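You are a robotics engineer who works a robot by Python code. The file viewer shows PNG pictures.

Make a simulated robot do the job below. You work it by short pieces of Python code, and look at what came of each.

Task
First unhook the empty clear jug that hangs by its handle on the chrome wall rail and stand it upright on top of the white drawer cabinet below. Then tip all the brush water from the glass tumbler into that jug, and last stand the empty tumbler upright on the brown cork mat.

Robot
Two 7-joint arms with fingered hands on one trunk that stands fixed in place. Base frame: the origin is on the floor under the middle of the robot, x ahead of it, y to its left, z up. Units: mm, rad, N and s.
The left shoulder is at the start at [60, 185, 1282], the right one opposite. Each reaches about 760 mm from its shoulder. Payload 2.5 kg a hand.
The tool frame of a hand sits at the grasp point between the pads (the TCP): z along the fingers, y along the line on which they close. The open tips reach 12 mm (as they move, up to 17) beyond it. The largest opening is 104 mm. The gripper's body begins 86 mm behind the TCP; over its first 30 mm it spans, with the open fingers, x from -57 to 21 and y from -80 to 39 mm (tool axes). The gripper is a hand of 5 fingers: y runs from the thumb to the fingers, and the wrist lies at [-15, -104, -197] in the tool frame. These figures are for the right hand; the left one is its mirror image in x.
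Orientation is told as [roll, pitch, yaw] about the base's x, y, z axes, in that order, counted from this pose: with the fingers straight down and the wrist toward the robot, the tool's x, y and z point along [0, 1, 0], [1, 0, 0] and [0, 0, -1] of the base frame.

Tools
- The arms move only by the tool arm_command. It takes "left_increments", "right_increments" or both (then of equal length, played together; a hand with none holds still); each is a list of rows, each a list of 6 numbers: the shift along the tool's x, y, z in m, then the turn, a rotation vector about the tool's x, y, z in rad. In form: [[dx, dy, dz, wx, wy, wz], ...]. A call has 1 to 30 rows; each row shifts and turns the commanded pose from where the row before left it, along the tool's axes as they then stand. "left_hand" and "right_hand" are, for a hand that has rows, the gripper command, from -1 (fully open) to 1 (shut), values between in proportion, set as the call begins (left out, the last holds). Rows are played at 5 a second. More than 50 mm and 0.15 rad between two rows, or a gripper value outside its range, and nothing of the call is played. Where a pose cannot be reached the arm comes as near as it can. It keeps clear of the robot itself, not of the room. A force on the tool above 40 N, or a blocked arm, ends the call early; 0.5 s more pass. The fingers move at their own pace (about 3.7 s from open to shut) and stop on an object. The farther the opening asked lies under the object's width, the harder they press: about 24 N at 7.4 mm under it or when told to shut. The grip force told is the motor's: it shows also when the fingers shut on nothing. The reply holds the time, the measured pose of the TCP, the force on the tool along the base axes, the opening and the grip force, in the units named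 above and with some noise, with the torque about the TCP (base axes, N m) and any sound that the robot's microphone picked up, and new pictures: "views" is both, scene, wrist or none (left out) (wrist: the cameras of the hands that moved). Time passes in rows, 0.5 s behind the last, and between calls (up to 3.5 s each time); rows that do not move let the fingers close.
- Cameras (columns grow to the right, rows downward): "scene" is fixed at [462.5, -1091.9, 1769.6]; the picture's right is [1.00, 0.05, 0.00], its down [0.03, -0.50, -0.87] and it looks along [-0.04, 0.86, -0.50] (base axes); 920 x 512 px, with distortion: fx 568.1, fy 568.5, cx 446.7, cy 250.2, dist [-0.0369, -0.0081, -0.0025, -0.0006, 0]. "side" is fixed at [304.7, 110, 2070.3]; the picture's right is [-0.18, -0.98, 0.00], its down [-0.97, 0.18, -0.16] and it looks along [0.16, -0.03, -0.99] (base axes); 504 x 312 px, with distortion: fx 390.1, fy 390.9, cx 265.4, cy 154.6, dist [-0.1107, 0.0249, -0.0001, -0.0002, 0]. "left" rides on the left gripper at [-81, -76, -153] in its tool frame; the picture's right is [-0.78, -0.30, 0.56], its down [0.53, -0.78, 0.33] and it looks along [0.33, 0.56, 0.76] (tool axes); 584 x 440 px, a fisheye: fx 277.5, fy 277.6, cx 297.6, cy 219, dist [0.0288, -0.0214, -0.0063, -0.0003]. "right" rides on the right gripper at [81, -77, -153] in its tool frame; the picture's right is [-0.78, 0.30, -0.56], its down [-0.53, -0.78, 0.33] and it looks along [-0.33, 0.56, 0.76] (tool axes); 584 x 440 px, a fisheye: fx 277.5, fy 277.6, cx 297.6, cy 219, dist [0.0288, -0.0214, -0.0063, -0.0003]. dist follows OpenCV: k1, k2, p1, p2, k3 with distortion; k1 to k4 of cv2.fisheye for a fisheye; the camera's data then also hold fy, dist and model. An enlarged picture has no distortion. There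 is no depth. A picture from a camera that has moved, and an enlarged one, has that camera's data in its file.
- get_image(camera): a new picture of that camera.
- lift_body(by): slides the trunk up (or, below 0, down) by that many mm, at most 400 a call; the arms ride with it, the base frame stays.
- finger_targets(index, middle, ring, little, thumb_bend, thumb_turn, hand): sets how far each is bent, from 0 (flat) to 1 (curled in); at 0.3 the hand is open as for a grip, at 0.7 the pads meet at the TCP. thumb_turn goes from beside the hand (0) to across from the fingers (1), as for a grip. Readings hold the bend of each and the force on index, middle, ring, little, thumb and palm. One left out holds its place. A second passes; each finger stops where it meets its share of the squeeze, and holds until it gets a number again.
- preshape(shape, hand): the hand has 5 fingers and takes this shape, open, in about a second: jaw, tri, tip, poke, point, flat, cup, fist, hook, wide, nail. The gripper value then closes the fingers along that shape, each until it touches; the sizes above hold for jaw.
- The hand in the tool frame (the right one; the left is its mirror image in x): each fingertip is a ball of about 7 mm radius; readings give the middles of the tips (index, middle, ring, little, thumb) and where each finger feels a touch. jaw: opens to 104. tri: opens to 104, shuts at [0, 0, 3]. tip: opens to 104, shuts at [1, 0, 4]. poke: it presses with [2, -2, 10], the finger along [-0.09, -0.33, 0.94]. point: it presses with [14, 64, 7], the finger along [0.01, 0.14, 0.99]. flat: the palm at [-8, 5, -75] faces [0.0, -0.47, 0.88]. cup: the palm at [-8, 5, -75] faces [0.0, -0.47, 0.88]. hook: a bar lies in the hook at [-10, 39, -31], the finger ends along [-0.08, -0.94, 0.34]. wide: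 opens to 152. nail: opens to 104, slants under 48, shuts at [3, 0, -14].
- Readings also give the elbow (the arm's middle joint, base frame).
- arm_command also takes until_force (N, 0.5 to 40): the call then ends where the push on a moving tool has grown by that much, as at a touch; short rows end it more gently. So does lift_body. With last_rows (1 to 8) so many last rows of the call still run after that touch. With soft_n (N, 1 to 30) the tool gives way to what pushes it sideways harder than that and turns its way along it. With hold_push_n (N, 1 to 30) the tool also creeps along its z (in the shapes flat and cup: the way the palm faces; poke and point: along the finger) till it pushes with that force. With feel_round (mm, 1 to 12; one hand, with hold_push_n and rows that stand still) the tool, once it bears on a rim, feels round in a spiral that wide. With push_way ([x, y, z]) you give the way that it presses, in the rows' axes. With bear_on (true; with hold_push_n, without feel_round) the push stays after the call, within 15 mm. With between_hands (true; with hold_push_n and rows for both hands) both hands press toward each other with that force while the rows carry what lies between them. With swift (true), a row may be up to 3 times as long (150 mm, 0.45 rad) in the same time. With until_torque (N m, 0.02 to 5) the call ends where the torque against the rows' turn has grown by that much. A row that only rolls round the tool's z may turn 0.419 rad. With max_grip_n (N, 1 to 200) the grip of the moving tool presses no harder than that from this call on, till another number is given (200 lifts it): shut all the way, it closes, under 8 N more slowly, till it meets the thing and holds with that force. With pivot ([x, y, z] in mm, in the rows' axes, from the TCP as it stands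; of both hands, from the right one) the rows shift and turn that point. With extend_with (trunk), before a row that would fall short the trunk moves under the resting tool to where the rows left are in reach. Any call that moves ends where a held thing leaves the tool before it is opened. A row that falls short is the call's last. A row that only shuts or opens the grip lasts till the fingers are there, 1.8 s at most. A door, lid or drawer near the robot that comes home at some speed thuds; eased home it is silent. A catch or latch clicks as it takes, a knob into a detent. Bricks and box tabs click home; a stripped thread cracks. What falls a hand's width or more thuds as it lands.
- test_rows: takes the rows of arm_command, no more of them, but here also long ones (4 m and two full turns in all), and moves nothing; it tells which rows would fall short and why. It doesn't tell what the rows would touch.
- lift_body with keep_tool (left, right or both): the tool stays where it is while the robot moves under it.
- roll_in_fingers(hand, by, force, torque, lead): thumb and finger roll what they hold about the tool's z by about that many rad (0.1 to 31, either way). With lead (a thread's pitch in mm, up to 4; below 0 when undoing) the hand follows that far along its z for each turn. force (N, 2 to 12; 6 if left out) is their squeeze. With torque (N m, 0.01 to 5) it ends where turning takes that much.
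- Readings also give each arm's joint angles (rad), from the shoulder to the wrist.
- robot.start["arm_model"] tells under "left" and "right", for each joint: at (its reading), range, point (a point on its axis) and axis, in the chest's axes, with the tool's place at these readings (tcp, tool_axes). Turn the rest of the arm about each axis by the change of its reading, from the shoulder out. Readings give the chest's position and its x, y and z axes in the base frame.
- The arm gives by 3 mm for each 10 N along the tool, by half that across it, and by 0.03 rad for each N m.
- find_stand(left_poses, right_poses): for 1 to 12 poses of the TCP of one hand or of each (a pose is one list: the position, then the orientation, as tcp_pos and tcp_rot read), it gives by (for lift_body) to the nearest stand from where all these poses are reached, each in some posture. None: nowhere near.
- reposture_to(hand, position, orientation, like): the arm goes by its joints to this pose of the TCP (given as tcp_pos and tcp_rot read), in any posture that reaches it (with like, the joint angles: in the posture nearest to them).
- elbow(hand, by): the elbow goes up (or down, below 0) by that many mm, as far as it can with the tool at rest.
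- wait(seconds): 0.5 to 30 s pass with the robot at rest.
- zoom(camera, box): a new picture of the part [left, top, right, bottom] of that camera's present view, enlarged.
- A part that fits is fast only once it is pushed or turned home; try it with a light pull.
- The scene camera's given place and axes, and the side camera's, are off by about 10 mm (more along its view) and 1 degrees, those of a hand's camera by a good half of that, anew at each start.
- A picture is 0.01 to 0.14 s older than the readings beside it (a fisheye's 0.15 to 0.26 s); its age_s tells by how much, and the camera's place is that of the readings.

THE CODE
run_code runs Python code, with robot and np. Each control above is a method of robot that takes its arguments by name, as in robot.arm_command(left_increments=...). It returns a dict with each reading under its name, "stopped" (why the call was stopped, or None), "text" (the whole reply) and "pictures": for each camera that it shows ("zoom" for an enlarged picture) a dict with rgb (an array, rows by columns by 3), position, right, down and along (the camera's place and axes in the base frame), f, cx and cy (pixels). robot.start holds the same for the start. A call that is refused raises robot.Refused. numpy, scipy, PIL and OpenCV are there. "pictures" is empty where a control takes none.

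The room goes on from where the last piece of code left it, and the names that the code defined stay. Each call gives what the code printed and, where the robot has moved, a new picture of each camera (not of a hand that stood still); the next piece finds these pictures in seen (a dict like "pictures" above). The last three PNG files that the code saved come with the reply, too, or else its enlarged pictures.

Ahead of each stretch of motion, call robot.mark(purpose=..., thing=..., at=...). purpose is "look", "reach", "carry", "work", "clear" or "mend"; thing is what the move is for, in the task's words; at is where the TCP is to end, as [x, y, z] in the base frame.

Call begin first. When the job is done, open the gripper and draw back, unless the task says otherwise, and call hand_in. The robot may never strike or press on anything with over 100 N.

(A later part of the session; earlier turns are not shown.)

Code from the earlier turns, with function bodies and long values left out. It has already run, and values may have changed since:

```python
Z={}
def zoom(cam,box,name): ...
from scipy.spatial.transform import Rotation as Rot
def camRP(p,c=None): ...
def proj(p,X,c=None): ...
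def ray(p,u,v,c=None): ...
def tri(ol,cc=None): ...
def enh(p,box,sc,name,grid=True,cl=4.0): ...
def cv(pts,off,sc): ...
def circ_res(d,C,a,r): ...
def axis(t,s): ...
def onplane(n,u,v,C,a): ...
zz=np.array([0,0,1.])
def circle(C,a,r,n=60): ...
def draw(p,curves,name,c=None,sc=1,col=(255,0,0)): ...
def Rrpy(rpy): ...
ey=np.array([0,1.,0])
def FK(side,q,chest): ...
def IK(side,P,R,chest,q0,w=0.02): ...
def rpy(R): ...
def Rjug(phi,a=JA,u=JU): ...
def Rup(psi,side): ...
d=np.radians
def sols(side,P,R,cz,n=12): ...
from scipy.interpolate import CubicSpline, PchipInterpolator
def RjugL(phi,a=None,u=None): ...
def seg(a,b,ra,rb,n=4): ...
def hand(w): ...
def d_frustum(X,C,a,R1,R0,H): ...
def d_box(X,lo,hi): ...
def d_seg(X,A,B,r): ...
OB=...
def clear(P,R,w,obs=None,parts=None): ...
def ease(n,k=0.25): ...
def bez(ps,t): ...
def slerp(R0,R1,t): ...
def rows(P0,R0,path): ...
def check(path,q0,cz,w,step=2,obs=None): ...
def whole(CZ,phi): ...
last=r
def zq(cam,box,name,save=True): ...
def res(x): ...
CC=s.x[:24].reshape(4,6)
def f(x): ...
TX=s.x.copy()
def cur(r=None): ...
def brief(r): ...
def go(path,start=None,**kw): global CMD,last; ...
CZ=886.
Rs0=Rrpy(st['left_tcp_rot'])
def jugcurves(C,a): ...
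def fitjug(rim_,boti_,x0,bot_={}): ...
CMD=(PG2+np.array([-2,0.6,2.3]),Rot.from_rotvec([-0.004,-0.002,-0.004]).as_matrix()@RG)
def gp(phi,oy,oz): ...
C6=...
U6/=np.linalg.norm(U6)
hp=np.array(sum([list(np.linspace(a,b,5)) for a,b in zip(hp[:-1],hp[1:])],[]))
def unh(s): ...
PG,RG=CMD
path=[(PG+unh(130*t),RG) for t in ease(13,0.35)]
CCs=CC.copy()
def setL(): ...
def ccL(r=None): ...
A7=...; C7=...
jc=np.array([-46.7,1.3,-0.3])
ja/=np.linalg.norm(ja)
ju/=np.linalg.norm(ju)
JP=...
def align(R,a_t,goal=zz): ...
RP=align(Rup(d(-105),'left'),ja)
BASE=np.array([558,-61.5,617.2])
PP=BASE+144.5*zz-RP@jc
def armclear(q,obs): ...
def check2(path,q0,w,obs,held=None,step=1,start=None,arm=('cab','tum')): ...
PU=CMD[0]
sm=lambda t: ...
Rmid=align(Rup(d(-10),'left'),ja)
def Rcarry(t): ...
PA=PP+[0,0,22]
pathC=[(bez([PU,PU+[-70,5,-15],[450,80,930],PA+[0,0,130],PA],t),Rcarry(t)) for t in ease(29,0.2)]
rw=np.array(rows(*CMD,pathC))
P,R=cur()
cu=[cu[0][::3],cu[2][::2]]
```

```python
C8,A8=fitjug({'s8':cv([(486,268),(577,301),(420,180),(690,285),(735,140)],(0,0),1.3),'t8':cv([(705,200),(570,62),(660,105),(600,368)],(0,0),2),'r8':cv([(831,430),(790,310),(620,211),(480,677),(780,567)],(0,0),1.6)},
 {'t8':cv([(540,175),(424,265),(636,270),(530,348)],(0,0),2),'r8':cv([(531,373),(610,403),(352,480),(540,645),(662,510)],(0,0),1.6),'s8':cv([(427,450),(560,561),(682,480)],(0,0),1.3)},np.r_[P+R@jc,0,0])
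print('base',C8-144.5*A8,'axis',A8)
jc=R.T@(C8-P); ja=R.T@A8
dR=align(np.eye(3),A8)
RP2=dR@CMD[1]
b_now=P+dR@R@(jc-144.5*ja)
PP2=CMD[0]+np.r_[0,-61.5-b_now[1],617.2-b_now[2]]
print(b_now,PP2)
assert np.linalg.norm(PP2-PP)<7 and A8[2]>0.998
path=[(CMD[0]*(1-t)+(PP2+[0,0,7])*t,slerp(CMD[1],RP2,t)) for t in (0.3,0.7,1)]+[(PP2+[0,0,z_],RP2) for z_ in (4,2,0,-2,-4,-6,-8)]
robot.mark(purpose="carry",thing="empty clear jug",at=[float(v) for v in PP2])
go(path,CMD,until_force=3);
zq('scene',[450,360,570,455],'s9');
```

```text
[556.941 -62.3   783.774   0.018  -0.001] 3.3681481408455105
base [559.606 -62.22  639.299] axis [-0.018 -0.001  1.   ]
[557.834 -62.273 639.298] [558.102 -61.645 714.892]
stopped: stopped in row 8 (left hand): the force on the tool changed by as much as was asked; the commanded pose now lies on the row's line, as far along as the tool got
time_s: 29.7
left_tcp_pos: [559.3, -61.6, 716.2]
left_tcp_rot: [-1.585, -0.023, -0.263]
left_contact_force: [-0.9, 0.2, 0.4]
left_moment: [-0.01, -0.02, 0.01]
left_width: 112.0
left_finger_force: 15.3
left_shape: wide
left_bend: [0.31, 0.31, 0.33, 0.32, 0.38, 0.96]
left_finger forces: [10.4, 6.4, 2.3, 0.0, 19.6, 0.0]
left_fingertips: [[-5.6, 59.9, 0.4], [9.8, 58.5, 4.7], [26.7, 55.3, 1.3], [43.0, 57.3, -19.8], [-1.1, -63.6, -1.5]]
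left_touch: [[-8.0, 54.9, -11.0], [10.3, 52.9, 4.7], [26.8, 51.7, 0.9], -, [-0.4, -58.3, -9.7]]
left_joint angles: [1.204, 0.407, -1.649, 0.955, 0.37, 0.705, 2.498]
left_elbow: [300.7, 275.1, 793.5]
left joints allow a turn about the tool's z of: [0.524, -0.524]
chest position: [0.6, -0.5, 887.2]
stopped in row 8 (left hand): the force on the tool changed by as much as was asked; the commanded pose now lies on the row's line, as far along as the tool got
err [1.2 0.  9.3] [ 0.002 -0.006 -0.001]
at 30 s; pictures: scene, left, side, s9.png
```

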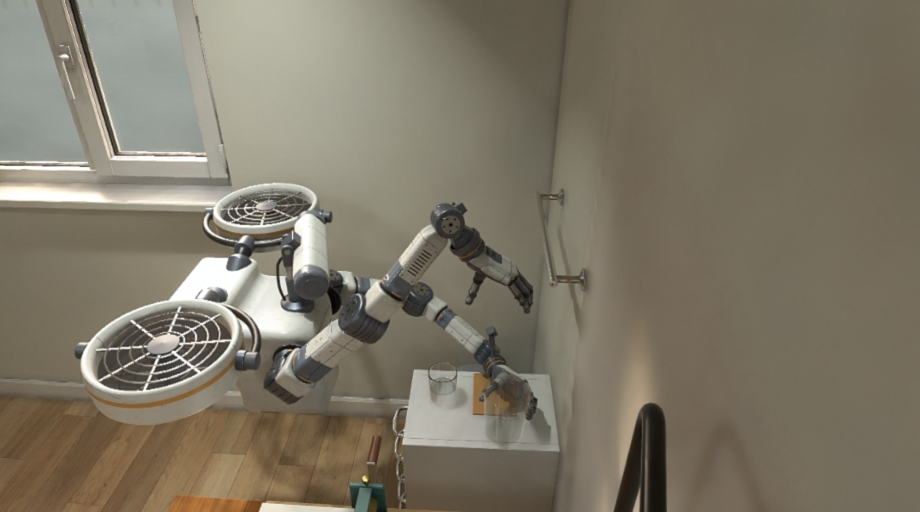

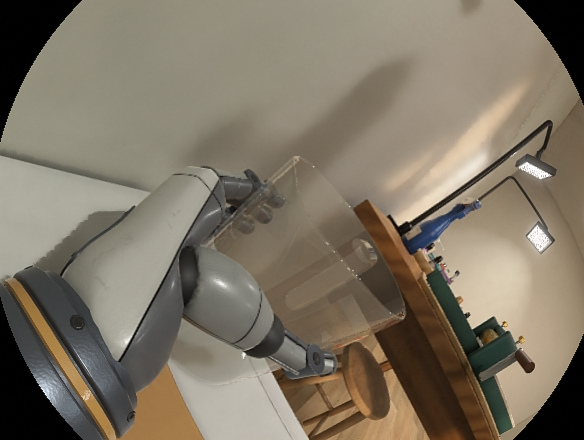

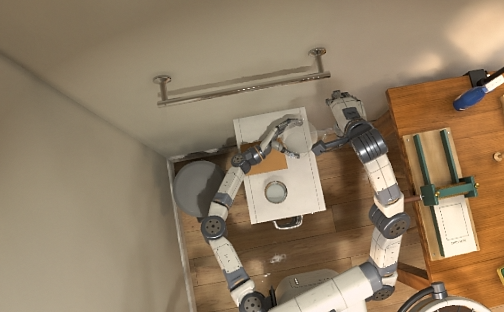

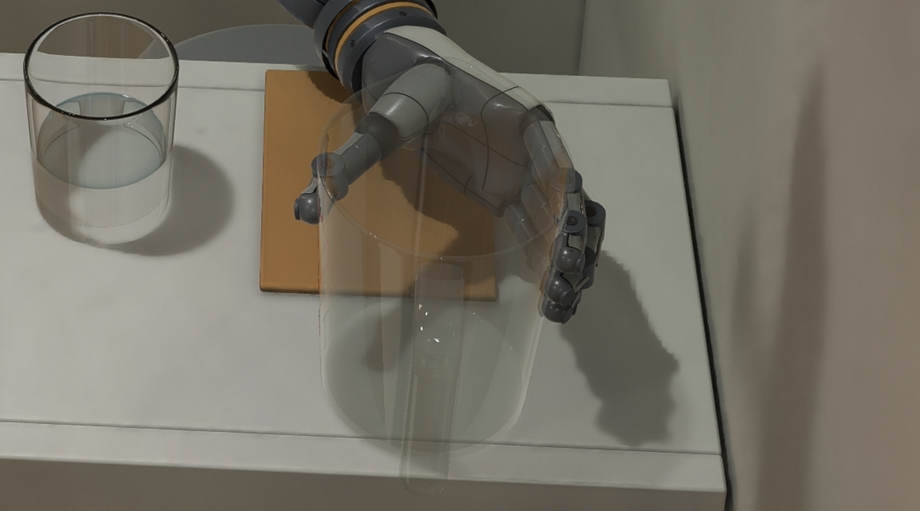

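```python
P,R=cur(); CMD=(np.array([558.1,-61.6,P[2]]),RP2)
robot.mark(purpose="clear",thing="empty clear jug",at=[float(v) for v in CMD[0]-80*RP2[:,2]])
go([CMD],CMD,left_hand=-0.85)
OB['cab']=lambda X:d_box(X,[296,-117,0],[696,163,620])
JS=np.array([558.5,-61,764.])
OB['jug']=lambda X:d_frustum(X,JS,zz,60,49,144.5)
TX[2]=712
def Rtum(psi,pitch=12):
    R=Rup(d(psi),'left'); R=R@Rot.from_rotvec([0,d(pitch),0]).as_matrix(); assert R[2,2]<=0; return R
RT=Rtum(-80); TG=np.array([TX[0],TX[1],683.]); PT=TG-RT@np.array([0,-1.5,-6])
PRE=PT-62*RT[:,2]
P0=CMD[0]
pathT=[(bez([P0,P0-110*RP2[:,2],[545,150,725],[450,165,715],PRE-25*RT[:,2],PRE],t),slerp(RP2,RT,sm((t-0.15)/0.85))) for t in ease(20,0.2)]
inn=[(PRE*(1-t)+PT*t,RT) for t in ease(6,0.4)]
q=check2(pathT+inn,last['left_joint angles'],140,['wall','cab','tum','jug'])
print(robot.test_rows(left_increments=rows(*CMD,pathT+inn))['text'])
zq('scene',[450,360,570,455],'s10');
```

```text
stopped: None
time_s: 31.2
left_tcp_pos: [559.4, -61.6, 716.0]
left_tcp_rot: [-1.585, -0.023, -0.262]
left_contact_force: [-0.2, 0.8, -0.5]
left_mean force: [-0.02, 0.19, 0.36]
left_moment: [-0.01, 0.02, 0.01]
left_width: 141.3
left_finger_force: 0.0
left_shape: wide
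left_bend: [0.19, 0.2, 0.17, 0.1, 0.0, 1.0]
left_finger forces: [0.1, 0.0, 0.1, 0.1, 0.1, 0.0]
left_fingertips: [[-5.9, 77.6, -8.6], [11.7, 77.1, -7.7], [26.6, 77.9, -11.2], [44.1, 70.5, -30.0], [-0.5, -78.0, -10.0]]
left_joint angles: [1.204, 0.407, -1.649, 0.955, 0.37, 0.705, 2.499]
left_elbow: [300.7, 275.1, 793.5]
left joints allow a turn about the tool's z of: [0.524, -0.524]
chest position: [0.6, -0.5, 887.2]
err [ 1.3  0.  -0.2] [ 0.002 -0.006 -0.   ]
0 [560. -56. 716.] [ 1.21  0.42 -1.65  0.96  0.37  0.72  2.51] dq 0.01 0.0 [298. 277. 794.] {'wall': (43, 'fingers'), 'cab': (21, 'wrist'), 'jug': (9, 'thumb')} held None arm {'cab': 27, 'tum': 62}
1 [563. -38. 716.] [ 1.21  0.44 -1.66  0.93  0.36  0.76  2.53] dq 0.05 0.0 [296. 282. 796.] {'wall': (40, 'fingers'), 'cab': (22, 'wrist'), 'jug': (19, 'fingers')} held None arm {'cab': 29, 'tum': 76}
2 [565. -13. 716.] [ 1.22  0.48 -1.68  0.91  0.35  0.82  2.55] dq 0.06 0.0 [293. 292. 799.] {'wall': (37, 'fingers'), 'cab': (27, 'wrist'), 'jug': (29, 'fingers')} held None arm {'cab': 38, 'tum': 96}
3 [564.  15. 717.] [ 1.23  0.53 -1.69  0.9   0.34  0.88  2.57] dq 0.06 0.0 [288. 305. 802.] {'wall': (38, 'fingers'), 'cab': (34, 'wrist'), 'tum': (56, 'thumb'), 'jug': (42, 'fingers')} held None arm {'cab': 54, 'tum': 119}
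4 [559.  42. 717.] [ 1.23  0.6  -1.69  0.93  0.34  0.92  2.58] dq 0.07 0.0 [279. 321. 805.] {'wall': (44, 'fingers'), 'cab': (37, 'palm'), 'tum': (51, 'thumb'), 'jug': (57, 'fingers')} held None arm {'cab': 75, 'tum': 139}
5 [551.  66. 717.] [ 1.23  0.69 -1.7   1.    0.34  0.91  2.57] dq 0.09 0.0 [267. 341. 809.] {'wall': (53, 'fingers'), 'cab': (39, 'palm'), 'tum': (48, 'thumb')} held None arm {'cab': 95, 'tum': 158}
6 [539.  86. 718.] [ 1.22  0.79 -1.7   1.11  0.34  0.88  2.54] dq 0.11 0.0 [251. 362. 814.] {'cab': (40, 'palm'), 'tum': (47, 'thumb')} held None arm {'cab': 113, 'tum': 172}
7 [525. 104. 717.] [ 1.22  0.89 -1.69  1.23  0.34  0.83  2.51] dq 0.12 0.0 [233. 383. 820.] {'cab': (44, 'palm'), 'tum': (46, 'thumb')} held None arm {'cab': 128, 'tum': 182}
8 [509. 118. 716.] [ 1.2   1.   -1.68  1.36  0.35  0.76  2.47] dq 0.13 0.0 [211. 401. 825.] {'cab': (47, 'fingers'), 'tum': (45, 'thumb')} held None arm {'cab': 139, 'tum': 188}
9 [491. 128. 715.] [ 1.18  1.1  -1.67  1.5   0.37  0.69  2.42] dq 0.13 0.0 [189. 416. 831.] {'cab': (47, 'fingers'), 'tum': (45, 'thumb')} held None arm {'cab': 147, 'tum': 192}
10 [472. 135. 713.] [ 1.14  1.2  -1.65  1.63  0.41  0.61  2.35] dq 0.13 0.0 [166. 429. 836.] {'cab': (46, 'fingers'), 'tum': (45, 'thumb')} held None arm {'cab': 151, 'tum': 194}
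11 [454. 138. 711.] [ 1.09  1.28 -1.62  1.76  0.47  0.53  2.25] dq 0.13 0.0 [145. 438. 841.] {'cab': (45, 'fingers'), 'tum': (46, 'thumb')} held None arm {'cab': 152, 'tum': 196}
12 [436. 139. 709.] [ 1.03  1.36 -1.59  1.88  0.57  0.46  2.11] dq 0.14 0.0 [126. 445. 846.] {'cab': (44, 'fingers'), 'tum': (47, 'thumb')} held None arm {'cab': 149, 'tum': 196}
13 [420. 137. 706.] [ 0.95  1.42 -1.55  1.98  0.72  0.41  1.92] dq 0.19 0.0 [110. 449. 851.] {'cab': (43, 'fingers'), 'tum': (50, 'thumb')} held None arm {'cab': 144, 'tum': 196}
14 [405. 133. 703.] [ 0.88  1.46 -1.52  2.07  0.92  0.37  1.69] dq 0.23 0.0 [ 99. 451. 855.] {'cab': (41, 'fingers'), 'tum': (52, 'thumb')} held None arm {'cab': 138, 'tum': 196}
15 [393. 127. 700.] [ 0.83  1.48 -1.5   2.15  1.13  0.36  1.44] dq 0.25 0.0 [ 93. 452. 858.] {'cab': (38, 'fingers'), 'tum': (55, 'thumb')} held None arm {'cab': 132, 'tum': 194}
16 [385. 121. 698.] [ 0.8   1.49 -1.5   2.2   1.32  0.36  1.22] dq 0.22 0.0 [ 91. 453. 858.] {'cab': (35, 'fingers'), 'tum': (56, 'thumb')} held None arm {'cab': 127, 'tum': 191}
17 [382. 115. 696.] [ 0.78  1.48 -1.5   2.23  1.44  0.36  1.08] dq 0.14 0.0 [ 91. 452. 856.] {'cab': (33, 'fingers'), 'tum': (55, 'thumb')} held None arm {'cab': 122, 'tum': 187}
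18 [381. 111. 695.] [ 0.78  1.47 -1.5   2.24  1.5   0.36  1.02] dq 0.07 0.0 [ 93. 452. 854.] {'cab': (32, 'fingers'), 'tum': (53, 'thumb')} held None arm {'cab': 119, 'tum': 184}
19 [381. 110. 695.] [ 0.78  1.47 -1.5   2.24  1.51  0.36  1.  ] dq 0.02 0.0 [ 94. 452. 853.] {'cab': (32, 'fingers'), 'tum': (52, 'thumb')} held None arm {'cab': 118, 'tum': 183}
20 [382. 105. 694.] [ 0.77  1.45 -1.5   2.24  1.56  0.36  0.95] dq 0.05 0.0 [ 97. 451. 850.] {'cab': (31, 'fingers'), 'tum': (50, 'thumb')} held None arm {'cab': 114, 'tum': 178}
21 [384.  94. 691.] [ 0.77  1.41 -1.5   2.25  1.68  0.36  0.82] dq 0.13 0.0 [105. 448. 842.] {'cab': (28, 'fingers'), 'tum': (43, 'thumb')} held None arm {'cab': 103, 'tum': 168}
22 [386.  80. 688.] [ 0.78  1.36 -1.51  2.25  1.82  0.37  0.67] dq 0.15 0.0 [115. 445. 832.] {'cab': (25, 'fingers'), 'tum': (35, 'thumb')} held None arm {'cab': 91, 'tum': 155}
23 [389.  66. 685.] [ 0.8   1.3  -1.53  2.25  1.94  0.39  0.54] dq 0.13 0.0 [126. 440. 823.] {'cab': (22, 'fingers'), 'tum': (27, 'thumb')} held None arm {'cab': 79, 'tum': 142}
24 [391.  54. 683.] [ 0.81  1.25 -1.55  2.24  2.02  0.42  0.44] dq 0.09 0.0 [135. 435. 816.] {'cab': (20, 'fingers'), 'tum': (21, 'thumb')} held None arm {'cab': 70, 'tum': 132}
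25 [392.  50. 682.] [ 0.82  1.24 -1.56  2.24  2.05  0.42  0.41] dq 0.03 0.0 [139. 433. 813.] {'cab': (19, 'fingers'), 'tum': (18, 'thumb')} held None arm {'cab': 67, 'tum': 128}
every row is in reach
left fingertips at the last pose, as now bent (base frame): [[466.0, 70.0, 690.0], [466.0, 72.0, 673.0], [466.0, 80.0, 658.0], [455.0, 99.0, 646.0], [313.0, 45.0, 684.0]]
at 31 s; pictures: scene, left, side, s10.png
```

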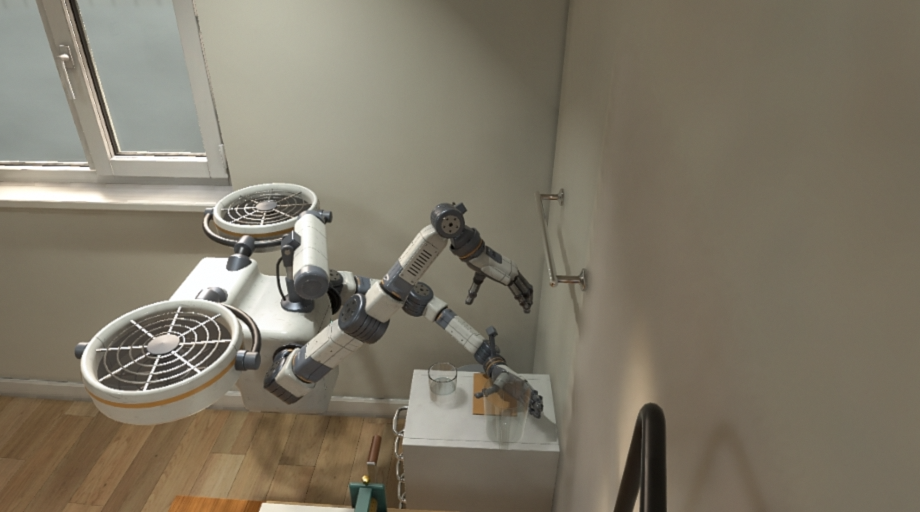

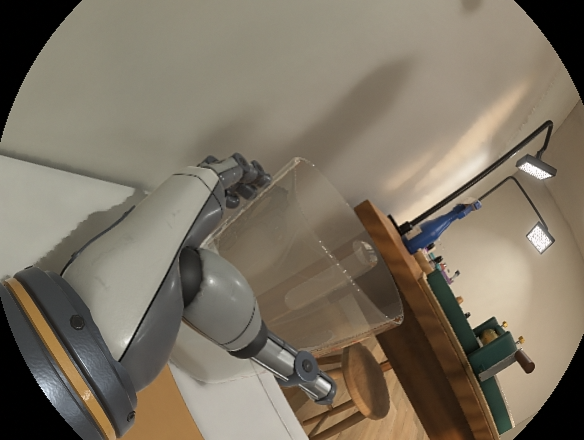

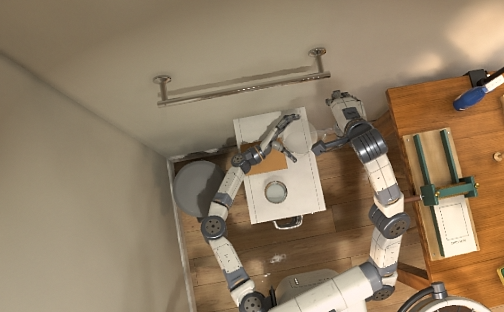

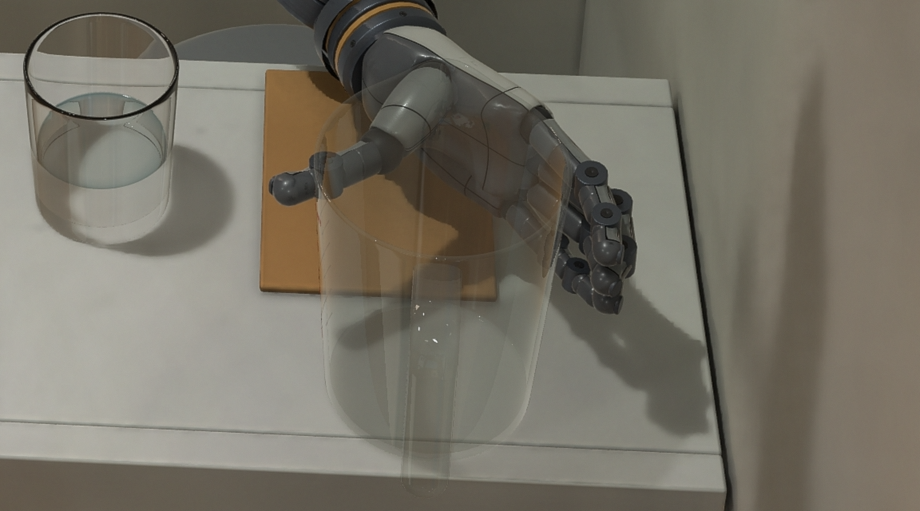

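```python
print('sill end',onplane('s_body',290,300,np.array([0,530,0]),ey))
tc=RT.T@(TX[:3]-PT); ta=RT.T@zz
def tumpts(tc,ta): return np.vstack([circle(tc-h*ta,ta,40-5*h/93,36) for h in np.linspace(0,93,12)])
def pourpose(al,psi=-60,off=-53):
    Ru=Rot.from_rotvec(zz*d(psi+80)).as_matrix()@RTU
    th=d(psi+off); dr=np.array([np.cos(th),np.sin(th),0]); k=np.cross(zz,dr)
    lip=tc+Ru.T@dr*40
    R=Rot.from_rotvec(k*d(al)).as_matrix()@Ru
    A=[0,20,40,55,70,90,120]
    back=PchipInterpolator(A,[75,52,29,20,17,14,8])(al); h=PchipInterpolator(A,[112,82,62,48,37,30,26])(al)
    L=JS-back*dr+h*zz
    return L-R@lip,R
RTU=RT
P20,R20=pourpose(15)
pathL=[(bez([PT,PT+[0,0,110],P20+[-70,20,0],P20],t),slerp(RT,R20,sm((t-0.3)/0.7))) for t in ease(16,0.35)]
pathP=[pourpose(a) for a in np.arange(20,121,5)]
q2=check2(pathL+pathP,q,80,['wall','cab','jug','rhand'],tumpts(tc,ta),start=(PT,RT),arm=('cab','jug'),step=2)
print(robot.test_rows(left_increments=rows(*CMD,pathT[1::2]+inn[2::3]+pathL[3::4]+pathP[::2]))['text'])
```

```text
sill end [-733.32   530.    1017.845]
0 [392.  50. 686.] [ 0.83  1.24 -1.56  2.25  2.08  0.42  0.39] dq 0.02 0.0 [138. 434. 815.] {'cab': (20, 'fingers')} held {'cab': 2} arm {'cab': 70, 'jug': 312}
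2 [396.  50. 713.] [ 0.93  1.28 -1.57  2.31  2.26  0.4   0.28] dq 0.11 0.0 [138. 438. 828.] {'cab': (47, 'fingers')} held {'cab': 29} arm {'cab': 91, 'jug': 307}
4 [415.  50. 752.] [ 1.15  1.29 -1.61  2.33  2.58  0.35  0.11] dq 0.17 0.0 [146. 439. 847.] {} held {} arm {'cab': 122, 'jug': 292}
6 [450.  49. 785.] [ 1.45  1.23 -1.75  2.26  2.86  0.35 -0.03] dq 0.17 0.0 [169. 432. 869.] {} held {} arm {'cab': 153, 'jug': 271}
8 [494.  46. 810.] [ 1.93  1.04 -2.18  2.19  2.86  0.51  0.17] dq 0.21 0.0 [206. 409. 929.] {} held {'jug': 37} arm {'cab': 176, 'jug': 246}
10 [541.  42. 825.] [ 2.23  0.7  -2.51  2.07  2.86  0.69  0.47] dq 0.19 0.0 [ 239.  350. 1005.] {'jug': (59, 'thumb')} held {'jug': 23} arm {'cab': 191, 'jug': 214}
12 [581.  36. 832.] [ 2.23  0.53 -2.57  1.92  2.86  0.73  0.58] dq 0.08 2.6 [ 258.  312. 1020.] {'jug': (52, 'thumb')} held {'jug': 22} arm {'cab': 191, 'jug': 185}
14 [601.  31. 833.] [ 2.21  0.47 -2.57  1.82  2.86  0.7   0.62] dq 0.04 3.2 [ 268.  297. 1019.] {'wall': (48, 'fingers'), 'jug': (51, 'thumb')} held {'jug': 25} arm {'cab': 191, 'jug': 171}
16 [602.  27. 830.] [ 2.2   0.45 -2.57  1.81  2.86  0.73  0.54] dq 0.08 4.1 [ 270.  293. 1018.] {'wall': (47, 'fingers'), 'jug': (45, 'thumb')} held {'wall': 59, 'jug': 25} arm {'cab': 189, 'jug': 166}
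18 [598.  17. 828.] [ 2.2   0.42 -2.57  1.82  2.86  0.78  0.39] dq 0.08 6.2 [ 273.  286. 1019.] {'wall': (53, 'fingers'), 'jug': (36, 'thumb')} held {'jug': 22} arm {'cab': 185, 'jug': 160}
20 [594.   8. 827.] [ 2.2   0.39 -2.57  1.84  2.86  0.84  0.23] dq 0.08 8.3 [ 275.  279. 1021.] {'wall': (58, 'fingers'), 'jug': (30, 'thumb')} held {'jug': 19} arm {'cab': 183, 'jug': 155}
22 [591.   1. 826.] [ 2.19  0.37 -2.57  1.85  2.86  0.9   0.07] dq 0.08 10.1 [ 278.  272. 1022.] {'jug': (24, 'thumb')} held {'jug': 19} arm {'cab': 180, 'jug': 151}
24 [589.  -4. 825.] [ 0.52 -0.4  -0.2   1.88  2.86  0.96 -2.82] dq 2.81 5.9 [199.  76. 681.] {'jug': (19, 'thumb')} held {'jug': 20} arm {'cab': 64, 'jug': 139}
26 [586. -10. 826.] [ 0.53 -0.31 -0.29  1.89  2.86  0.95 -2.86] dq 0.09 4.2 [205.  98. 675.] {'jug': (17, 'thumb')} held {'jug': 23} arm {'cab': 56, 'jug': 137}
28 [584. -15. 829.] [ 0.56 -0.19 -0.39  1.89  2.86  0.95 -2.88] dq 0.05 2.3 [216. 125. 673.] {'jug': (18, 'thumb')} held {'jug': 27} arm {'cab': 48, 'jug': 136}
30 [581. -22. 832.] [ 0.59 -0.13 -0.46  1.89  2.86  0.95 -2.95] dq 0.04 0.4 [224. 141. 675.] {'jug': (21, 'thumb')} held {'jug': 30} arm {'cab': 42, 'jug': 136}
32 [577. -31. 834.] [ 0.62 -0.08 -0.55  1.89  2.82  0.95 -3.  ] dq 0.05 0.0 [230. 152. 678.] {'jug': (24, 'thumb')} held {'jug': 28} arm {'cab': 39, 'jug': 135}
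34 [574. -39. 836.] [ 0.68 -0.01 -0.67  1.88  2.76  0.97 -3.  ] dq 0.06 0.0 [242. 169. 686.] {'jug': (28, 'thumb')} held {'jug': 26} arm {'cab': 37, 'jug': 133}
36 [570. -49. 838.] [ 0.75  0.05 -0.8   1.87  2.72  1.   -3.  ] dq 0.07 0.0 [255. 185. 698.] {'jug': (32, 'thumb')} held {'jug': 26} arm {'cab': 43, 'jug': 131}
every row is in reach
left fingertips at the last pose, as now bent (base frame): [[592.0, -102.0, 892.0], [595.0, -88.0, 902.0], [595.0, -77.0, 914.0], [578.0, -61.0, 926.0], [530.0, -4.0, 789.0]]
at 31 s; pictures: scene, side
```

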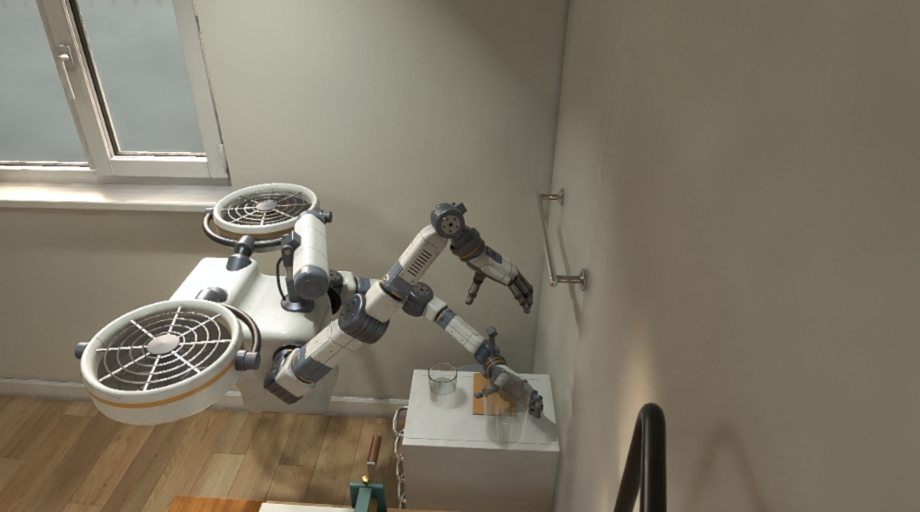

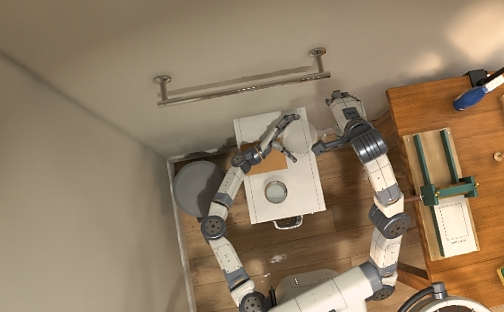

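```python
def simq(path,q0,start):
    q=np.array(q0); Pp,Rp=start; out=[]; emax=0
    for P,R in path:
        for t in (0.5,1): q,e,er=IK('left',Pp*(1-t)+P*t,slerp(Rp,R,t),np.array([0,0,CZ]),q,w=0.01); emax=max(e,emax)
        Pp,Rp=P,R; out.append(q)
    return np.array(out),emax
def approach(psi,pitch,t0,t1):
    RT=Rtum(psi,pitch); PT=TG-RT@np.array([0,-1.5,-6]); PRE=PT-62*RT[:,2]
    pathT=[(bez([P0,P0-110*RP2[:,2],[540,150,725],[440,165,715],PRE-25*RT[:,2],PRE],t),slerp(RP2,RT,sm((t-t0)/(t1-t0)))) for t in ease(20,0.2)]
    inn=[(PRE*(1-t)+PT*t,RT) for t in ease(6,0.4)]
    return RT,PT,pathT,inn
import time
for args in [(-70,14,0.05,0.6),(-65,14,0.1,0.7),(-60,14,0.05,0.65)]:
    t_=time.time()
    RT,PT,pathT,inn=approach(*args)
    Q,e=simq(pathT+inn[1::2],last['left_joint angles'],CMD)
    print(args,round(e,1),time.time()-t_); print(Q[::2].round(2))
```

```text
(-70, 14, 0.05, 0.6) 0.0 0.47931671142578125
[[ 1.21  0.42 -1.65  0.96  0.37  0.72  2.51]
 [ 1.22  0.49 -1.67  0.93  0.36  0.8   2.54]
 [ 1.22  0.72 -1.66  1.18  0.37  0.66  2.49]
 [ 1.14  0.99 -1.54  1.55  0.44  0.37  2.34]
 [ 0.7   1.17 -1.06  1.88  0.54  0.05  2.09]
 [ 0.09  1.17 -0.45  2.12  0.36 -0.16  2.13]
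 [-0.28  1.16 -0.14  2.24  0.27 -0.16  2.14]
 [-0.52  1.09  0.01  2.34  0.21 -0.16  2.12]
 [-0.59  1.03  0.02  2.4   0.16 -0.19  2.08]
 [-0.56  0.99 -0.03  2.42  0.14 -0.22  2.06]
 [-0.44  0.94 -0.15  2.41  0.12 -0.28  2.03]
 [-0.23  0.78 -0.38  2.36  0.06 -0.41  1.95]]
(-65, 14, 0.1, 0.7) 0.0 0.4922466278076172
[[ 1.21  0.42 -1.65  0.96  0.37  0.72  2.51]
 [ 1.22  0.48 -1.68  0.91  0.35  0.82  2.55]
 [ 1.22  0.67 -1.68  1.06  0.36  0.79  2.54]
 [ 1.18  0.94 -1.61  1.42  0.41  0.54  2.41]
 [ 0.89  1.17 -1.3   1.8   0.61  0.21  2.1 ]
 [ 0.03  1.13 -0.38  2.11  0.53 -0.14  1.94]
 [-0.35  0.99 -0.05  2.31  0.35 -0.3   1.95]
 [-0.55  0.92  0.04  2.41  0.29 -0.29  1.92]
 [-0.62  0.84  0.04  2.47  0.22 -0.3   1.89]
 [-0.6   0.8  -0.01  2.48  0.19 -0.33  1.87]
 [-0.5   0.75 -0.11  2.46  0.16 -0.38  1.84]
 [-0.32  0.59 -0.31  2.39  0.07 -0.49  1.78]]
(-60, 14, 0.05, 0.65) 2.7 0.5085539817810059
[[ 1.21  0.42 -1.65  0.96  0.37  0.72  2.51]
 [ 1.22  0.49 -1.67  0.94  0.36  0.8   2.54]
 [ 1.21  0.73 -1.64  1.2   0.38  0.64  2.48]
 [ 1.06  1.   -1.46  1.59  0.49  0.32  2.28]
 [ 0.41  1.09 -0.73  1.95  0.47 -0.09  2.08]
 [-0.09  0.99 -0.26  2.22  0.2  -0.36  2.15]
 [-0.37  0.93 -0.08  2.38  0.07 -0.41  2.16]
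 [-0.56  0.86 -0.    2.48 -0.01 -0.39  2.14]
 [-0.64  0.79 -0.03  2.51 -0.1  -0.37  2.12]
 [-0.62  0.8  -0.1   2.51 -0.23 -0.39  2.22]
 [-0.49  0.8  -0.24  2.51 -0.31 -0.49  2.28]
 [-0.27  0.66 -0.45  2.42 -0.32 -0.59  2.18]]
at 31 s; pictures: none, as the robot has not moved
```

```python
PSI=-70
RT,PT,pathT,inn=approach(PSI,14,0.05,0.55)
tc=RT.T@(TX[:3]-PT); ta=RT.T@zz; RTU=RT
def pourpose(al,psi=-58,off=-53):
    Ru=Rot.from_rotvec(zz*d(psi-PSI)).as_matrix()@RTU
    th=d(psi+off); dr=np.array([np.cos(th),np.sin(th),0]); k=np.cross(zz,dr)
    lip=tc+Ru.T@dr*40
    R=Rot.from_rotvec(k*d(al)).as_matrix()@Ru
    A=[0,20,40,55,70,90,125]
    back=PchipInterpolator(A,[75,52,29,20,17,14,8])(al); h=PchipInterpolator(A,[112,82,62,48,37,30,26])(al)
    L=JS-back*dr+h*zz
    return L-R@lip,R
q=check2(pathT+inn,last['left_joint angles'],140,['wall','cab','tum','jug'],step=2)
P20,R20=pourpose(15)
pathL=[(bez([PT,PT+[0,0,110],P20+[-70,20,0],P20],t),slerp(RT,R20,sm((t-0.3)/0.7))) for t in ease(16,0.35)]
pathP=[pourpose(a) for a in np.arange(20,121,5)]
q2=check2(pathL+pathP,q,80,['wall','cab','jug','rhand'],tumpts(tc,ta),start=(PT,RT),arm=('cab','jug'),step=2)
RM=RTU; PM=np.array([531,78,624+93.])-RM@tc
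Pb,Rb=pourpose(60)
pathB=[pourpose(a) for a in np.arange(112.5,59,-7.5)]+[(bez([Pb,Pb+[0,70,0],PM+[0,10,110],PM],t),slerp(Rb,RM,min(1,t/0.7))) for t in np.linspace(0,1,15)[1:]]
q3=check2(pathB,q2,80,['wall','cab','jug','rhand'],tumpts(tc,ta),start=pathP[-1],arm=('cab','jug'),step=2)
print(robot.test_rows(left_increments=rows(*CMD,pathT+inn))['text'])
```

```text
0 [560. -56. 716.] [ 1.21  0.42 -1.65  0.96  0.37  0.72  2.51] dq 0.01 0.0 [298. 277. 794.] {'wall': (43, 'fingers'), 'cab': (21, 'wrist'), 'jug': (9, 'thumb')} held None arm {'cab': 27, 'tum': 62}
2 [565. -13. 716.] [ 1.22  0.5  -1.67  0.94  0.36  0.79  2.54] dq 0.05 0.0 [291. 296. 799.] {'wall': (38, 'fingers'), 'cab': (28, 'wrist'), 'jug': (29, 'fingers')} held None arm {'cab': 39, 'tum': 96}
4 [558.  42. 717.] [ 1.21  0.74 -1.64  1.22  0.38  0.61  2.48] dq 0.17 0.0 [259. 352. 811.] {'wall': (50, 'fingers'), 'cab': (43, 'palm'), 'tum': (45, 'thumb')} held None arm {'cab': 77, 'tum': 125}
6 [535.  86. 718.] [ 1.09  1.01 -1.48  1.61  0.46  0.28  2.29] dq 0.19 0.0 [203. 403. 813.] {'cab': (51, 'fingers'), 'tum': (29, 'thumb')} held None arm {'cab': 107, 'tum': 132}
8 [503. 117. 717.] [ 0.56  1.14 -0.89  1.93  0.44 -0.06  2.14] dq 0.34 0.0 [138. 424. 786.] {'cab': (54, 'fingers'), 'tum': (14, 'thumb')} held None arm {'cab': 120, 'tum': 140}
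10 [464. 134. 714.] [ 0.09  1.18 -0.46  2.12  0.27 -0.17  2.22] dq 0.21 0.0 [ 88. 431. 776.] {'tum': (12, 'thumb')} held None arm {'cab': 125, 'tum': 157}
12 [426. 137. 710.] [-0.28  1.17 -0.16  2.24  0.19 -0.15  2.24] dq 0.18 0.0 [ 49. 432. 777.] {'tum': (27, 'thumb')} held None arm {'cab': 128, 'tum': 176}
14 [394. 131. 705.] [-0.52  1.11  0.01  2.34  0.13 -0.16  2.21] dq 0.1 0.0 [ 18. 427. 772.] {'cab': (52, 'fingers'), 'tum': (43, 'thumb')} held None arm {'cab': 129, 'tum': 187}
16 [375. 118. 700.] [-0.59  1.04  0.02  2.4   0.08 -0.18  2.17] dq 0.03 0.0 [  1. 418. 762.] {'cab': (42, 'fingers'), 'tum': (53, 'thumb')} held None arm {'cab': 127, 'tum': 188}
18 [372. 108. 697.] [-0.56  1.01 -0.04  2.42  0.05 -0.22  2.15] dq 0.03 0.0 [  0. 413. 753.] {'cab': (36, 'fingers'), 'tum': (53, 'thumb')} held None arm {'cab': 121, 'tum': 183}
20 [374. 103. 695.] [-0.52  1.   -0.08  2.41  0.05 -0.24  2.14] dq 0.03 0.0 [  4. 411. 747.] {'cab': (34, 'fingers'), 'tum': (49, 'thumb')} held None arm {'cab': 116, 'tum': 178}
22 [382.  79. 689.] [-0.35  0.92 -0.26  2.39  0.03 -0.32  2.1 ] dq 0.09 0.0 [ 20. 397. 722.] {'cab': (27, 'fingers'), 'tum': (34, 'thumb')} held None arm {'cab': 95, 'tum': 154}
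24 [391.  55. 683.] [-0.23  0.83 -0.39  2.36  0.   -0.4   2.05] dq 0.06 0.0 [ 35. 379. 699.] {'cab': (21, 'fingers'), 'tum': (21, 'thumb')} held None arm {'cab': 76, 'tum': 131}
25 [393.  50. 682.] [-0.21  0.81 -0.41  2.36 -0.   -0.41  2.04] dq 0.02 0.0 [ 38. 375. 695.] {'cab': (20, 'fingers'), 'tum': (18, 'thumb')} held None arm {'cab': 73, 'tum': 127}
0 [393.  50. 685.] [-0.2   0.82 -0.41  2.37  0.01 -0.42  2.04] dq 0.01 0.0 [ 39. 377. 696.] {'cab': (21, 'fingers')} held {'cab': 2} arm {'cab': 76, 'jug': 315}
2 [397.  50. 712.] [-0.13  0.86 -0.4   2.43  0.08 -0.51  2.06] dq 0.06 0.0 [ 55. 385. 704.] {'cab': (48, 'fingers')} held {'cab': 29} arm {'cab': 97, 'jug': 310}
4 [415.  50. 751.] [ 0.08  0.91 -0.43  2.46  0.23 -0.64  2.07] dq 0.12 0.0 [ 91. 392. 715.] {} held {} arm {'cab': 126, 'jug': 295}
6 [449.  50. 785.] [ 0.34  0.88 -0.49  2.39  0.39 -0.76  2.03] dq 0.13 0.0 [136. 387. 723.] {} held {} arm {'cab': 150, 'jug': 272}
8 [492.  48. 809.] [ 0.56  0.78 -0.56  2.28  0.4  -0.9   1.96] dq 0.11 0.0 [181. 367. 726.] {} held {'jug': 39} arm {'cab': 155, 'jug': 245}
10 [539.  44. 825.] [ 0.73  0.66 -0.63  2.12  0.34 -0.98  1.89] dq 0.08 0.0 [219. 340. 732.] {'jug': (58, 'thumb')} held {'jug': 24} arm {'cab': 149, 'jug': 214}
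12 [577.  38. 832.] [ 0.83  0.56 -0.68  1.97  0.27 -0.99  1.84] dq 0.07 0.0 [245. 317. 739.] {'jug': (51, 'thumb')} held {'jug': 23} arm {'cab': 141, 'jug': 185}
14 [598.  33. 833.] [ 0.88  0.51 -0.7   1.87  0.26 -0.96  1.82] dq 0.04 0.0 [256. 306. 744.] {'wall': (53, 'fingers'), 'jug': (51, 'thumb')} held {'jug': 25} arm {'cab': 137, 'jug': 171}
16 [599.  28. 830.] [ 0.9   0.5  -0.74  1.87  0.22 -0.98  1.78] dq 0.04 0.0 [259. 304. 747.] {'wall': (52, 'fingers'), 'jug': (45, 'thumb')} held {'jug': 25} arm {'cab': 136, 'jug': 165}
18 [595.  19. 828.] [ 0.94  0.49 -0.81  1.88  0.14 -1.02  1.7 ] dq 0.04 0.0 [266. 300. 753.] {'wall': (57, 'fingers'), 'jug': (36, 'thumb')} held {'jug': 22} arm {'cab': 137, 'jug': 158}
20 [591.   9. 827.] [ 0.98  0.48 -0.89  1.89  0.07 -1.07  1.62] dq 0.04 0.0 [272. 295. 759.] {'jug': (29, 'thumb')} held {'jug': 19} arm {'cab': 138, 'jug': 153}
22 [589.   2. 826.] [ 1.02  0.46 -0.96  1.9  -0.   -1.11  1.53] dq 0.04 0.0 [279. 291. 767.] {'jug': (23, 'thumb')} held {'jug': 19} arm {'cab': 140, 'jug': 148}
24 [587.  -3. 825.] [ 1.07  0.45 -1.03  1.9  -0.06 -1.14  1.44] dq 0.05 0.0 [284. 287. 774.] {'jug': (19, 'thumb')} held {'jug': 20} arm {'cab': 143, 'jug': 143}
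26 [585.  -8. 826.] [ 1.11  0.44 -1.1   1.9  -0.11 -1.18  1.35] dq 0.05 0.0 [290. 283. 783.] {'jug': (17, 'thumb')} held {'jug': 23} arm {'cab': 146, 'jug': 140}
28 [582. -14. 829.] [ 1.16  0.42 -1.17  1.89 -0.15 -1.21  1.24] dq 0.05 0.0 [296. 277. 792.] {'jug': (18, 'thumb')} held {'jug': 27} arm {'cab': 150, 'jug': 138}
30 [580. -21. 832.] [ 1.21  0.39 -1.24  1.89 -0.19 -1.24  1.14] dq 0.05 0.0 [302. 271. 801.] {'jug': (21, 'thumb')} held {'jug': 30} arm {'cab': 154, 'jug': 135}
32 [577. -30. 835.] [ 1.25  0.36 -1.31  1.88 -0.23 -1.27  1.04] dq 0.05 0.0 [308. 263. 810.] {'jug': (24, 'thumb')} held {'jug': 28} arm {'cab': 158, 'jug': 133}
34 [573. -38. 837.] [ 1.3   0.33 -1.38  1.86 -0.26 -1.29  0.93] dq 0.05 0.0 [313. 255. 819.] {'jug': (28, 'thumb')} held {'jug': 27} arm {'cab': 162, 'jug': 131}
36 [570. -48. 838.] [ 1.34  0.3  -1.45  1.85 -0.29 -1.31  0.83] dq 0.05 0.0 [317. 246. 827.] {'jug': (33, 'thumb')} held {'jug': 26} arm {'cab': 165, 'jug': 129}
0 [572. -41. 837.] [ 1.31  0.32 -1.4   1.86 -0.27 -1.3   0.9 ] dq 0.08 0.0 [314. 252. 821.] {'jug': (30, 'thumb')} held {'jug': 26} arm {'cab': 163, 'jug': 131}
2 [577. -27. 834.] [ 1.24  0.37 -1.29  1.88 -0.22 -1.26  1.06] dq 0.08 0.0 [306. 265. 808.] {'jug': (24, 'thumb')} held {'jug': 28} arm {'cab': 157, 'jug': 134}
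4 [582. -16. 829.] [ 1.17  0.41 -1.19  1.89 -0.16 -1.22  1.22] dq 0.08 0.0 [298. 276. 794.] {'jug': (19, 'thumb')} held {'jug': 28} arm {'cab': 151, 'jug': 137}
6 [585.  -7. 826.] [ 1.1   0.44 -1.08  1.9  -0.1  -1.17  1.37] dq 0.07 0.0 [289. 284. 780.] {'jug': (17, 'thumb')} held {'jug': 22} arm {'cab': 145, 'jug': 141}
8 [586.  11. 825.] [ 1.04  0.51 -0.97  1.92  0.03 -1.09  1.48] dq 0.09 0.0 [276. 302. 772.] {'jug': (21, 'thumb')} held {'jug': 24} arm {'cab': 148, 'jug': 155}
10 [580.  35. 821.] [ 0.97  0.62 -0.87  1.96  0.2  -0.98  1.57] dq 0.08 0.0 [256. 329. 767.] {'jug': (30, 'thumb')} held {'jug': 32} arm {'cab': 159, 'jug': 177}
12 [571.  52. 812.] [ 0.88  0.71 -0.79  1.97  0.35 -0.86  1.65] dq 0.07 0.0 [234. 350. 761.] {'jug': (40, 'thumb')} held {'jug': 36} arm {'cab': 165, 'jug': 197}
14 [561.  65. 797.] [ 0.78  0.79 -0.72  1.97  0.49 -0.72  1.73] dq 0.07 0.0 [211. 367. 754.] {'jug': (49, 'thumb')} held {'jug': 39} arm {'cab': 164, 'jug': 212}
16 [550.  72. 776.] [ 0.67  0.84 -0.69  1.95  0.61 -0.55  1.79] dq 0.09 0.0 [189. 378. 746.] {'jug': (57, 'thumb')} held {'jug': 41} arm {'cab': 150, 'jug': 224}
18 [541.  76. 747.] [ 0.56  0.86 -0.68  1.93  0.63 -0.43  1.81] dq 0.05 0.0 [172. 380. 736.] {} held {'jug': 44} arm {'cab': 122, 'jug': 230}
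20 [535.  75. 709.] [ 0.46  0.82 -0.67  1.88  0.55 -0.35  1.8 ] dq 0.05 0.0 [160. 375. 720.] {'cab': (44, 'fingers')} held {'cab': 26, 'jug': 45} arm {'cab': 87, 'jug': 233}
21 [534.  73. 687.] [ 0.42  0.79 -0.68  1.84  0.52 -0.29  1.78] dq 0.05 0.0 [155. 369. 711.] {'cab': (22, 'fingers')} held {'cab': 4, 'jug': 45} arm {'cab': 67, 'jug': 234}
every row is in reach
left fingertips at the last pose, as now bent (base frame): [[463.0, 83.0, 690.0], [462.0, 86.0, 673.0], [460.0, 93.0, 659.0], [446.0, 111.0, 647.0], [316.0, 32.0, 685.0]]
at 31 s; pictures: scene, side
```

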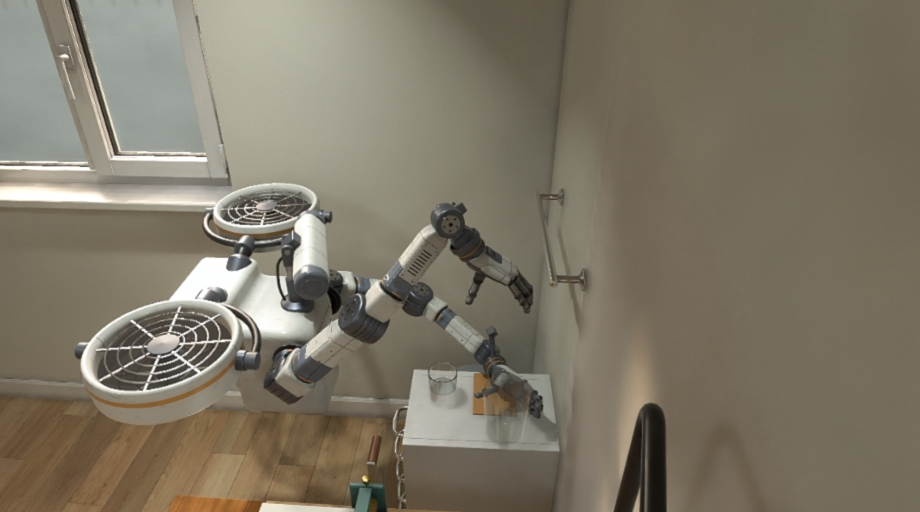

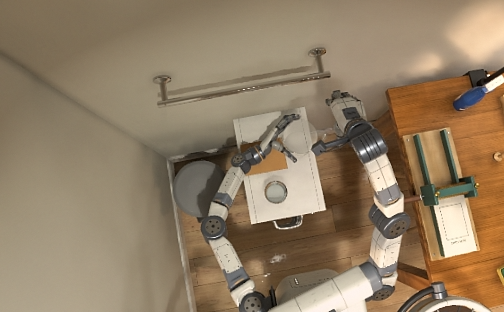

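```python
PRE=PT-62*RT[:,2]
pathT=[(bez([P0,P0-115*RP2[:,2],[555,165,745],[435,185,745],PRE-25*RT[:,2],PRE],t),slerp(RP2,RT,sm((t-0.05)/0.52))) for t in ease(23,0.2)]
Q,e=simq(pathT,last['left_joint angles'],CMD)
cl=[clear(P,R,141,{o:OB[o] for o in ['tum','jug','wall','cab']}) for P,R in pathT]
for i in range(len(pathT)): print(pathT[i][0].round(),Q[i].round(2),[v[0] for v in cl[i].values()])
t=robot.test_rows(left_increments=rows(*CMD,pathT+inn)); print(t['text'])
if t['text'].startswith('every') and min(c['tum'][0] for c in cl)>=25 and Q[-1][5]<-0.1 and abs(Q[-1][4])<0.8:
    robot.mark(purpose="reach",thing="glass tumbler",at=[float(v) for v in PT])
    go(pathT,CMD)
```

```text
[559. -57. 716.] [ 1.21  0.42 -1.65  0.96  0.37  0.71  2.51] [63, 9, 43, 21]
[562. -43. 716.] [ 1.21  0.43 -1.66  0.94  0.36  0.75  2.52] [73, 17, 40, 22]
[565. -22. 717.] [ 1.22  0.47 -1.67  0.92  0.36  0.8   2.55] [66, 26, 37, 27]
[567.   4. 719.] [ 1.23  0.54 -1.68  0.96  0.35  0.79  2.55] [59, 39, 36, 35]
[565.  30. 721.] [ 1.24  0.65 -1.67  1.08  0.36  0.73  2.53] [53, 57, 40, 45]
[560.  54. 724.] [ 1.24  0.77 -1.66  1.23  0.37  0.62  2.5 ] [49, 76, 48, 50]
[551.  76. 726.] [ 1.22  0.89 -1.62  1.4   0.39  0.49  2.45] [45, 96, 60, 55]
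[541.  95. 729.] [ 1.18  1.01 -1.56  1.56  0.43  0.35  2.38] [41, 115, 73, 62]
[527. 111. 730.] [ 1.07  1.12 -1.43  1.72  0.48  0.2   2.28] [37, 133, 89, 65]
[512. 125. 731.] [ 0.85  1.19 -1.18  1.86  0.52  0.06  2.18] [33, 148, 106, 69]
[496. 135. 731.] [ 0.54  1.23 -0.85  1.98  0.46 -0.06  2.18] [30, 161, 124, 75]
[478. 142. 731.] [ 0.27  1.24 -0.59  2.08  0.36 -0.13  2.22] [29, 171, 143, 79]
[461. 146. 729.] [ 0.04  1.26 -0.38  2.15  0.3  -0.14  2.26] [30, 178, 161, 81]
[443. 147. 726.] [-0.17  1.25 -0.21  2.2   0.25 -0.14  2.27] [33, 182, 178, 79]
[426. 146. 722.] [-0.34  1.23 -0.07  2.26  0.22 -0.14  2.27] [36, 184, 195, 75]
[411. 143. 718.] [-0.47  1.19  0.02  2.3   0.19 -0.14  2.25] [41, 186, 211, 70]
[397. 137. 714.] [-0.55  1.15  0.07  2.34  0.16 -0.15  2.23] [46, 185, 224, 63]
[386. 131. 709.] [-0.59  1.11  0.07  2.38  0.13 -0.16  2.21] [50, 184, 235, 55]
[378. 123. 704.] [-0.61  1.07  0.05  2.4   0.1  -0.17  2.19] [54, 181, 244, 48]
[373. 116. 700.] [-0.6   1.04  0.02  2.41  0.08 -0.19  2.17] [55, 178, 248, 42]
[372. 111. 698.] [-0.58  1.02 -0.02  2.42  0.06 -0.21  2.16] [54, 174, 250, 38]
[372. 108. 697.] [-0.56  1.01 -0.04  2.42  0.06 -0.22  2.15] [53, 171, 250, 36]
[372. 107. 697.] [-0.55  1.01 -0.05  2.42  0.05 -0.22  2.15] [52, 170, 249, 36]
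every row is in reach
left fingertips at the last pose, as now bent (base frame): [[463.0, 83.0, 690.0], [462.0, 86.0, 673.0], [460.0, 94.0, 659.0], [446.0, 111.0, 647.0], [317.0, 32.0, 685.0]]
stopped: None
time_s: 36.1
left_tcp_pos: [372.5, 104.9, 697.9]
left_tcp_rot: [-1.326, 0.002, 0.35]
left_contact_force: [-0.6, -0.4, -0.7]
left_moment: [0.02, 0.0, -0.01]
left_width: 141.3
left_finger_force: 0.0
left_shape: wide
left_bend: [0.19, 0.2, 0.17, 0.05, 0.0, 1.0]
left_finger forces: [0.1, 0.1, 0.0, 0.1, 0.0, 0.0]
left_fingertips: [[-5.9, 77.6, -8.6], [11.7, 77.1, -7.7], [26.6, 77.9, -11.2], [45.1, 74.4, -32.4], [-0.5, -78.0, -10.0]]
left_joint angles: [-0.539, 0.972, -0.049, 2.416, 0.173, -0.232, 2.016]
left_elbow: [-1.3, 407.6, 744.5]
left joints allow a turn about the tool's z of: [5.411, -0.349]
chest position: [0.6, -0.5, 887.2]
err [ 0.4 -2.1  1.4] [-0.     0.002  0.001]
at 36 s; pictures: scene, left, side
```

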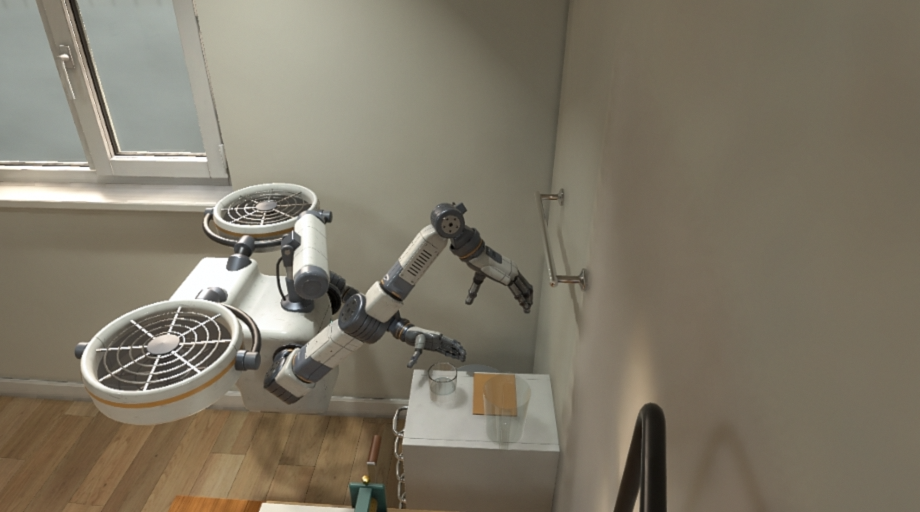

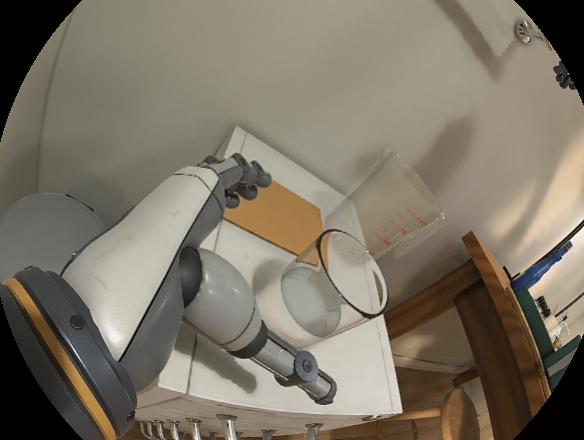

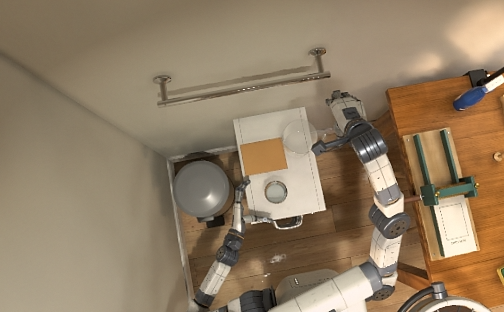

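```python
setL(); P,R=cur()
zq('left',[240,130,460,360],'l11',False); zq('side',[235,110,335,230],'t11',False); zq('scene',[400,330,570,455],'s11',False)
cu=[circle(TX[:3],zz,40,40),circle(TX[:3]-93*zz,zz,35,30),circle(JS,zz,60,40),circle(JS-144.5*zz,zz,49,30),P+np.array(last['left_fingertips'])@R.T]
draw(Z['l11'],cu,'a',CC[3],1.8); draw(Z['t11'],cu,'b',CC[1],2.4); draw(Z['s11'],cu,'c',CC[0],1.3)
```

```text
at 36 s; pictures: a.png, b.png, c.png
```

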